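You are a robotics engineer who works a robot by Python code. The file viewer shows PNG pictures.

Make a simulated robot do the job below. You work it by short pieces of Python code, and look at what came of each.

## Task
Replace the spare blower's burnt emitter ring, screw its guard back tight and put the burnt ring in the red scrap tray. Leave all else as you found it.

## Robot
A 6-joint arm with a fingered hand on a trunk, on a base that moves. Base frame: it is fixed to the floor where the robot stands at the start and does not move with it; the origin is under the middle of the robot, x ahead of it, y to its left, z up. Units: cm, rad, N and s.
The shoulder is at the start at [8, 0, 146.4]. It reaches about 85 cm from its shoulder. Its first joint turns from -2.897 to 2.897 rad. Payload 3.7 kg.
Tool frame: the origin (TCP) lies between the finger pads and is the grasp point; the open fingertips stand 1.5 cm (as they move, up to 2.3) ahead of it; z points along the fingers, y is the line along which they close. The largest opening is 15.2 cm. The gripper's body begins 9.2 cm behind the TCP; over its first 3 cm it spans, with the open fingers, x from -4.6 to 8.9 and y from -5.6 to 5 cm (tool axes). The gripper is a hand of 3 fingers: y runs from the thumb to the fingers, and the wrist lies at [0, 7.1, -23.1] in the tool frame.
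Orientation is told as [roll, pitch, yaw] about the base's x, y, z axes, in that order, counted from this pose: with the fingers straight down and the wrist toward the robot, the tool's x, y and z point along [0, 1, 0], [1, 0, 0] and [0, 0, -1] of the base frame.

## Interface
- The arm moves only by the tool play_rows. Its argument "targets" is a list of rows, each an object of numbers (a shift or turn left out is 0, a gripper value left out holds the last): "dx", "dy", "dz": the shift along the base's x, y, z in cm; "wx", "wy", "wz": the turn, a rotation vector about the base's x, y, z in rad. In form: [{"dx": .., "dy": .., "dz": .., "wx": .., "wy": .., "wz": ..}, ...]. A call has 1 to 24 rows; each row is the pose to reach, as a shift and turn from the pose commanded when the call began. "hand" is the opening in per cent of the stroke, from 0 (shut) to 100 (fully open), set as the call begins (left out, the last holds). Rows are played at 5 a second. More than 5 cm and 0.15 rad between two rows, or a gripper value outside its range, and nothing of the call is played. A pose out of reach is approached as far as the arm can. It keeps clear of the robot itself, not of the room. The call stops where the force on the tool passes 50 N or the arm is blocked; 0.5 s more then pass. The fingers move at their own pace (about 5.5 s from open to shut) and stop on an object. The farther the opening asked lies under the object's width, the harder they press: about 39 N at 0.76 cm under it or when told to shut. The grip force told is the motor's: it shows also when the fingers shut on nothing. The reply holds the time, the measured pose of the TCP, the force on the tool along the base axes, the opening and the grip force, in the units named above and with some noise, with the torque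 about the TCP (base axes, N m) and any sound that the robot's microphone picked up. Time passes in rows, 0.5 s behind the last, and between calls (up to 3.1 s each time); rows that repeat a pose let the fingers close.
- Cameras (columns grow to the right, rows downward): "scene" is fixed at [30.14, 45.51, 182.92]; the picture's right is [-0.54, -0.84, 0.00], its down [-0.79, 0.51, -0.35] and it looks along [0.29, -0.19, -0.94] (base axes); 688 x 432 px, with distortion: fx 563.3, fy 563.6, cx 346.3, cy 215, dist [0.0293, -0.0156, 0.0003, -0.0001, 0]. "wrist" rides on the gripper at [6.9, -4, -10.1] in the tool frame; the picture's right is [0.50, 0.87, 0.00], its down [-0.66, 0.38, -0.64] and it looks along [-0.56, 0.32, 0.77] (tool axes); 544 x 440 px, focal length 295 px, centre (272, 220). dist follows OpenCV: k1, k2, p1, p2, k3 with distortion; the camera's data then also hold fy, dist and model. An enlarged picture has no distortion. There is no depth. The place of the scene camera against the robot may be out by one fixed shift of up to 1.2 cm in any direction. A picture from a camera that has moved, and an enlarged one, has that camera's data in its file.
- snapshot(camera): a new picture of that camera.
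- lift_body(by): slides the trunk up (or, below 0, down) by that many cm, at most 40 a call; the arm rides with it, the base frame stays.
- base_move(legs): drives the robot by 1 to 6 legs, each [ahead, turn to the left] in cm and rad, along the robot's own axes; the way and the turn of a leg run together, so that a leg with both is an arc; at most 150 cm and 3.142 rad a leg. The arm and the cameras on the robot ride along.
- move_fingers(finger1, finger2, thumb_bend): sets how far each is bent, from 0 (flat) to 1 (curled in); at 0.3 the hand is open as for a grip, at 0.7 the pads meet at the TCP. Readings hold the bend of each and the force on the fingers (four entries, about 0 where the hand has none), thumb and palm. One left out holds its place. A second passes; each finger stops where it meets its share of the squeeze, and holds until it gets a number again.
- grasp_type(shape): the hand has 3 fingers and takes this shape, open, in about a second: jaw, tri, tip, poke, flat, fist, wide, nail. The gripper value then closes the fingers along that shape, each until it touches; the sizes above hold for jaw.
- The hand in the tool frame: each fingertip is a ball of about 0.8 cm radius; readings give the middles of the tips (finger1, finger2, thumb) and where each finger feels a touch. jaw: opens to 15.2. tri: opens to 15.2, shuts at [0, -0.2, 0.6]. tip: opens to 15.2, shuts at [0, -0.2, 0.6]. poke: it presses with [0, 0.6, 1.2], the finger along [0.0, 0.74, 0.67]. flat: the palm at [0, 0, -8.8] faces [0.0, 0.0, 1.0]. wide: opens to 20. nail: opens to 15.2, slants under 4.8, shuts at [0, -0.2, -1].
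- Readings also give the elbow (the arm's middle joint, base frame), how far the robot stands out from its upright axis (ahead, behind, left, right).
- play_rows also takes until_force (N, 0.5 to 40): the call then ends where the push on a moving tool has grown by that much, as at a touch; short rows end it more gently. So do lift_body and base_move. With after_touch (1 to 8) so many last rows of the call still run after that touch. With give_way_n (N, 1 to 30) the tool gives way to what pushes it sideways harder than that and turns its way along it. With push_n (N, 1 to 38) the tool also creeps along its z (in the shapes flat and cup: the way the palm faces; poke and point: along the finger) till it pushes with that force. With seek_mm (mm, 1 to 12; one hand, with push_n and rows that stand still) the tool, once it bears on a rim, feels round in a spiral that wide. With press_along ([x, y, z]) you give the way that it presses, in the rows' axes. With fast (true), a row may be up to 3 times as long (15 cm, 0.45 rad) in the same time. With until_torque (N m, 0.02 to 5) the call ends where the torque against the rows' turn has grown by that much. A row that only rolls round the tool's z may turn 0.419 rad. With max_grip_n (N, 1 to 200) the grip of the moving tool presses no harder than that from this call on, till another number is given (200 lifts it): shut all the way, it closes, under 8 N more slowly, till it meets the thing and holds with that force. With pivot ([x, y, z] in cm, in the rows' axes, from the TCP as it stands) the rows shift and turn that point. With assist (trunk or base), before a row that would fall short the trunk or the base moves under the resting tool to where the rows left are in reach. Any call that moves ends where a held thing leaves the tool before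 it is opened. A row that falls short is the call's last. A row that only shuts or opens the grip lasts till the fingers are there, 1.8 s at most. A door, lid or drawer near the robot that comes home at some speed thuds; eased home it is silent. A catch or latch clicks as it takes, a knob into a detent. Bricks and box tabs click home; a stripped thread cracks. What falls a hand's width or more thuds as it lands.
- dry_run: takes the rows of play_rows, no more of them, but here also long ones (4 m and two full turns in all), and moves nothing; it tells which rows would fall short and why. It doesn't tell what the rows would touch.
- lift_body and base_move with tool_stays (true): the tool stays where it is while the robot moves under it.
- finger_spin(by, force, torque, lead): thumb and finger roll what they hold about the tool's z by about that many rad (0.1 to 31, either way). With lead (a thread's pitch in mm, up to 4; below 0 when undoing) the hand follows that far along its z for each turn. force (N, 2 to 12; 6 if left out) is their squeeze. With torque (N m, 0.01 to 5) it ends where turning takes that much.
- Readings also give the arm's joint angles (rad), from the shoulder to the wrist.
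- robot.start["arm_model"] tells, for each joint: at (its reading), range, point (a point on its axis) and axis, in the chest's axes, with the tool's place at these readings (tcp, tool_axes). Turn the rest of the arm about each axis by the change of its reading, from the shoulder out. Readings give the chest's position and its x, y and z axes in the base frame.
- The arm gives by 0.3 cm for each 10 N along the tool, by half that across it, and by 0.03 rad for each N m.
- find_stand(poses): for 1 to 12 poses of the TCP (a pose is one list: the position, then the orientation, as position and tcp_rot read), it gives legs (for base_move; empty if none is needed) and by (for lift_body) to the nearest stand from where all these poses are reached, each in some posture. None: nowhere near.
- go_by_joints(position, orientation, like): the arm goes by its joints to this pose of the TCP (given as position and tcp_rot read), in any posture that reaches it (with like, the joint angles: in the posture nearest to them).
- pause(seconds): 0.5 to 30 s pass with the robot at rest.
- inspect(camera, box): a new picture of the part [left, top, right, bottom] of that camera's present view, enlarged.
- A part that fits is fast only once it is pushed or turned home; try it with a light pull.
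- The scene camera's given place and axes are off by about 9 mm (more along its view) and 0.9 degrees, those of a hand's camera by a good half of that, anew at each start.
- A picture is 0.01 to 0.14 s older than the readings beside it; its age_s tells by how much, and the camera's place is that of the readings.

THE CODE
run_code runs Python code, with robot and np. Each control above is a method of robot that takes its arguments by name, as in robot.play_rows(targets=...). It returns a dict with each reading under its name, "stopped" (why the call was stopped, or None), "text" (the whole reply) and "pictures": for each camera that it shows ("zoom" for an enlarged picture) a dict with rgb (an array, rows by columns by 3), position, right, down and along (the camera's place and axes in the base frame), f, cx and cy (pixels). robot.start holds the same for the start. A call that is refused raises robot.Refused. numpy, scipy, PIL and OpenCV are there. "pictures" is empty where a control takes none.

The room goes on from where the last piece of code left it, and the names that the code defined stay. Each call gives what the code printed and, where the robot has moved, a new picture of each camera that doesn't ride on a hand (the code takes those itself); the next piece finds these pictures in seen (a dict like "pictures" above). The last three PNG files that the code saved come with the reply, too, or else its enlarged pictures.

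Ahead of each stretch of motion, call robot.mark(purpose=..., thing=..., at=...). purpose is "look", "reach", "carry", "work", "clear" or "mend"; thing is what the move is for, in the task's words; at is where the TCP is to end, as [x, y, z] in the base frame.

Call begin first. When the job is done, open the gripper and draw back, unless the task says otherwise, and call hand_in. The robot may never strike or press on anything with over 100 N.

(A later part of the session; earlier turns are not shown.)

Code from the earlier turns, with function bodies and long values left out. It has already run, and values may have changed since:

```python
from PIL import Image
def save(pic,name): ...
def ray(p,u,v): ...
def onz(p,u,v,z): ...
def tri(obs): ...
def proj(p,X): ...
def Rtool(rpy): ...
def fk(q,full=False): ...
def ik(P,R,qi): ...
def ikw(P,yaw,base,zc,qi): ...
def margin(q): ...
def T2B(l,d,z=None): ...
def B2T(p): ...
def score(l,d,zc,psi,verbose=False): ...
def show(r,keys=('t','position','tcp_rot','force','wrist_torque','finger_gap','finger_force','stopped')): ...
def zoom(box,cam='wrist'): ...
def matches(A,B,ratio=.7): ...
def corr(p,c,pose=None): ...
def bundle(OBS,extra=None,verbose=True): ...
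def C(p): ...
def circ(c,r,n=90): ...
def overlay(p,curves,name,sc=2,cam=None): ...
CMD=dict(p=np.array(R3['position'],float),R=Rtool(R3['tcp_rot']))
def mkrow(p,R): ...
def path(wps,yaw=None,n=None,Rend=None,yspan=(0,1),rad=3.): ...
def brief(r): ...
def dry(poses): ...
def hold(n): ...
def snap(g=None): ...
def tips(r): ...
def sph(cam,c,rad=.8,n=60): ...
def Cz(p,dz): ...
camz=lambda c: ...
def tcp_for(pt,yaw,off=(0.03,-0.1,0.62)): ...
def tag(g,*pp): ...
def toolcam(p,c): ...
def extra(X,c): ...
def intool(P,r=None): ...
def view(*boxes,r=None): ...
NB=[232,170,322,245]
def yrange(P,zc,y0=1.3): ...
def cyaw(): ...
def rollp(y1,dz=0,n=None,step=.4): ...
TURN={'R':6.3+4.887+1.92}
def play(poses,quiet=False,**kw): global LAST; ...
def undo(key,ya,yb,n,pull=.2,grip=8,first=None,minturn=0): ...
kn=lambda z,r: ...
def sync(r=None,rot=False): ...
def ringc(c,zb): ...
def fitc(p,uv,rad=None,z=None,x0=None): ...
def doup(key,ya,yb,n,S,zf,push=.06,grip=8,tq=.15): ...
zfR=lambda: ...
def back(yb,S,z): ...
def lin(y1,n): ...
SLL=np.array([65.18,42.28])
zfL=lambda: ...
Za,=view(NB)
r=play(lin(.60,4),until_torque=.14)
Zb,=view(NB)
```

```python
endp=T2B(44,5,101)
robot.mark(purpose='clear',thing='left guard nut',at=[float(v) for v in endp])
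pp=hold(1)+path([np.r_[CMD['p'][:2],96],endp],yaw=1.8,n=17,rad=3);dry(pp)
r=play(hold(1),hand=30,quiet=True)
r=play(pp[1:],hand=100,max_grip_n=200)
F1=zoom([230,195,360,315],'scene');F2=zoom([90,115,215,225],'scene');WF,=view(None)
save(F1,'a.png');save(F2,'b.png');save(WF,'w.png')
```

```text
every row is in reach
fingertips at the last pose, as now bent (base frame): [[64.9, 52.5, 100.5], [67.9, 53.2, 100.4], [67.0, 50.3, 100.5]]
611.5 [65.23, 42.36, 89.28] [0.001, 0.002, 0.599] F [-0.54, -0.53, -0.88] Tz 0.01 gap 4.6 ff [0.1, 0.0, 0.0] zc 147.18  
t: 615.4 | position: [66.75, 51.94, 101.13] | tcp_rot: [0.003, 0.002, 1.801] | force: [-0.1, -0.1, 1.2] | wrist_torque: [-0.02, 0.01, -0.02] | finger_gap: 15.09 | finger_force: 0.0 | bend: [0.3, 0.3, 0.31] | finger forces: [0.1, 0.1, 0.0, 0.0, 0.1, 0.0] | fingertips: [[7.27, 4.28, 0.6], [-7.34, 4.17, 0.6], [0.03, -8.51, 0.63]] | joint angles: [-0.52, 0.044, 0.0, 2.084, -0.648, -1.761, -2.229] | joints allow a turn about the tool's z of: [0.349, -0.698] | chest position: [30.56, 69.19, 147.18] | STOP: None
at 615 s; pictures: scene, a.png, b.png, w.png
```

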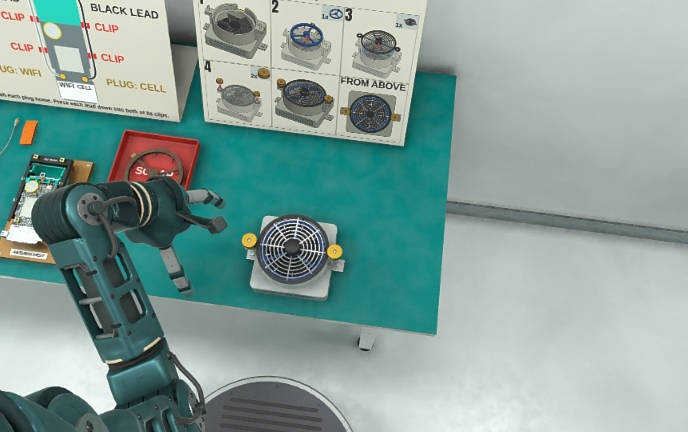

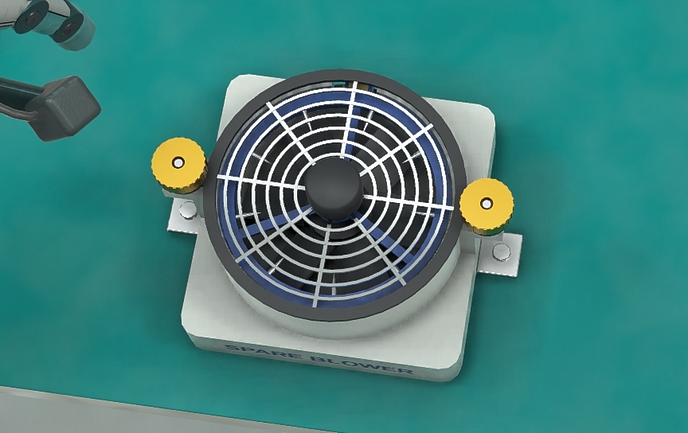

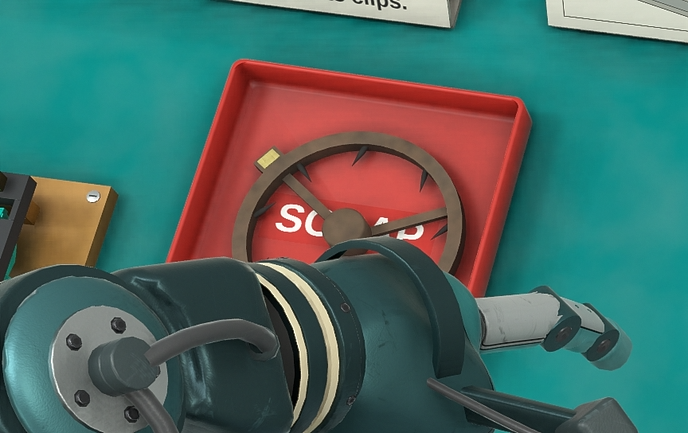

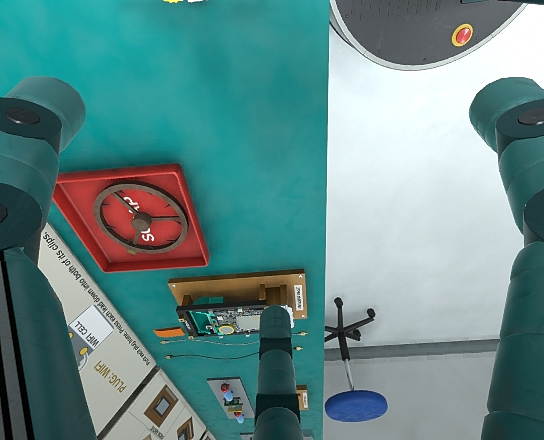

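Request:
hand_in()

```text
Handed in.
```

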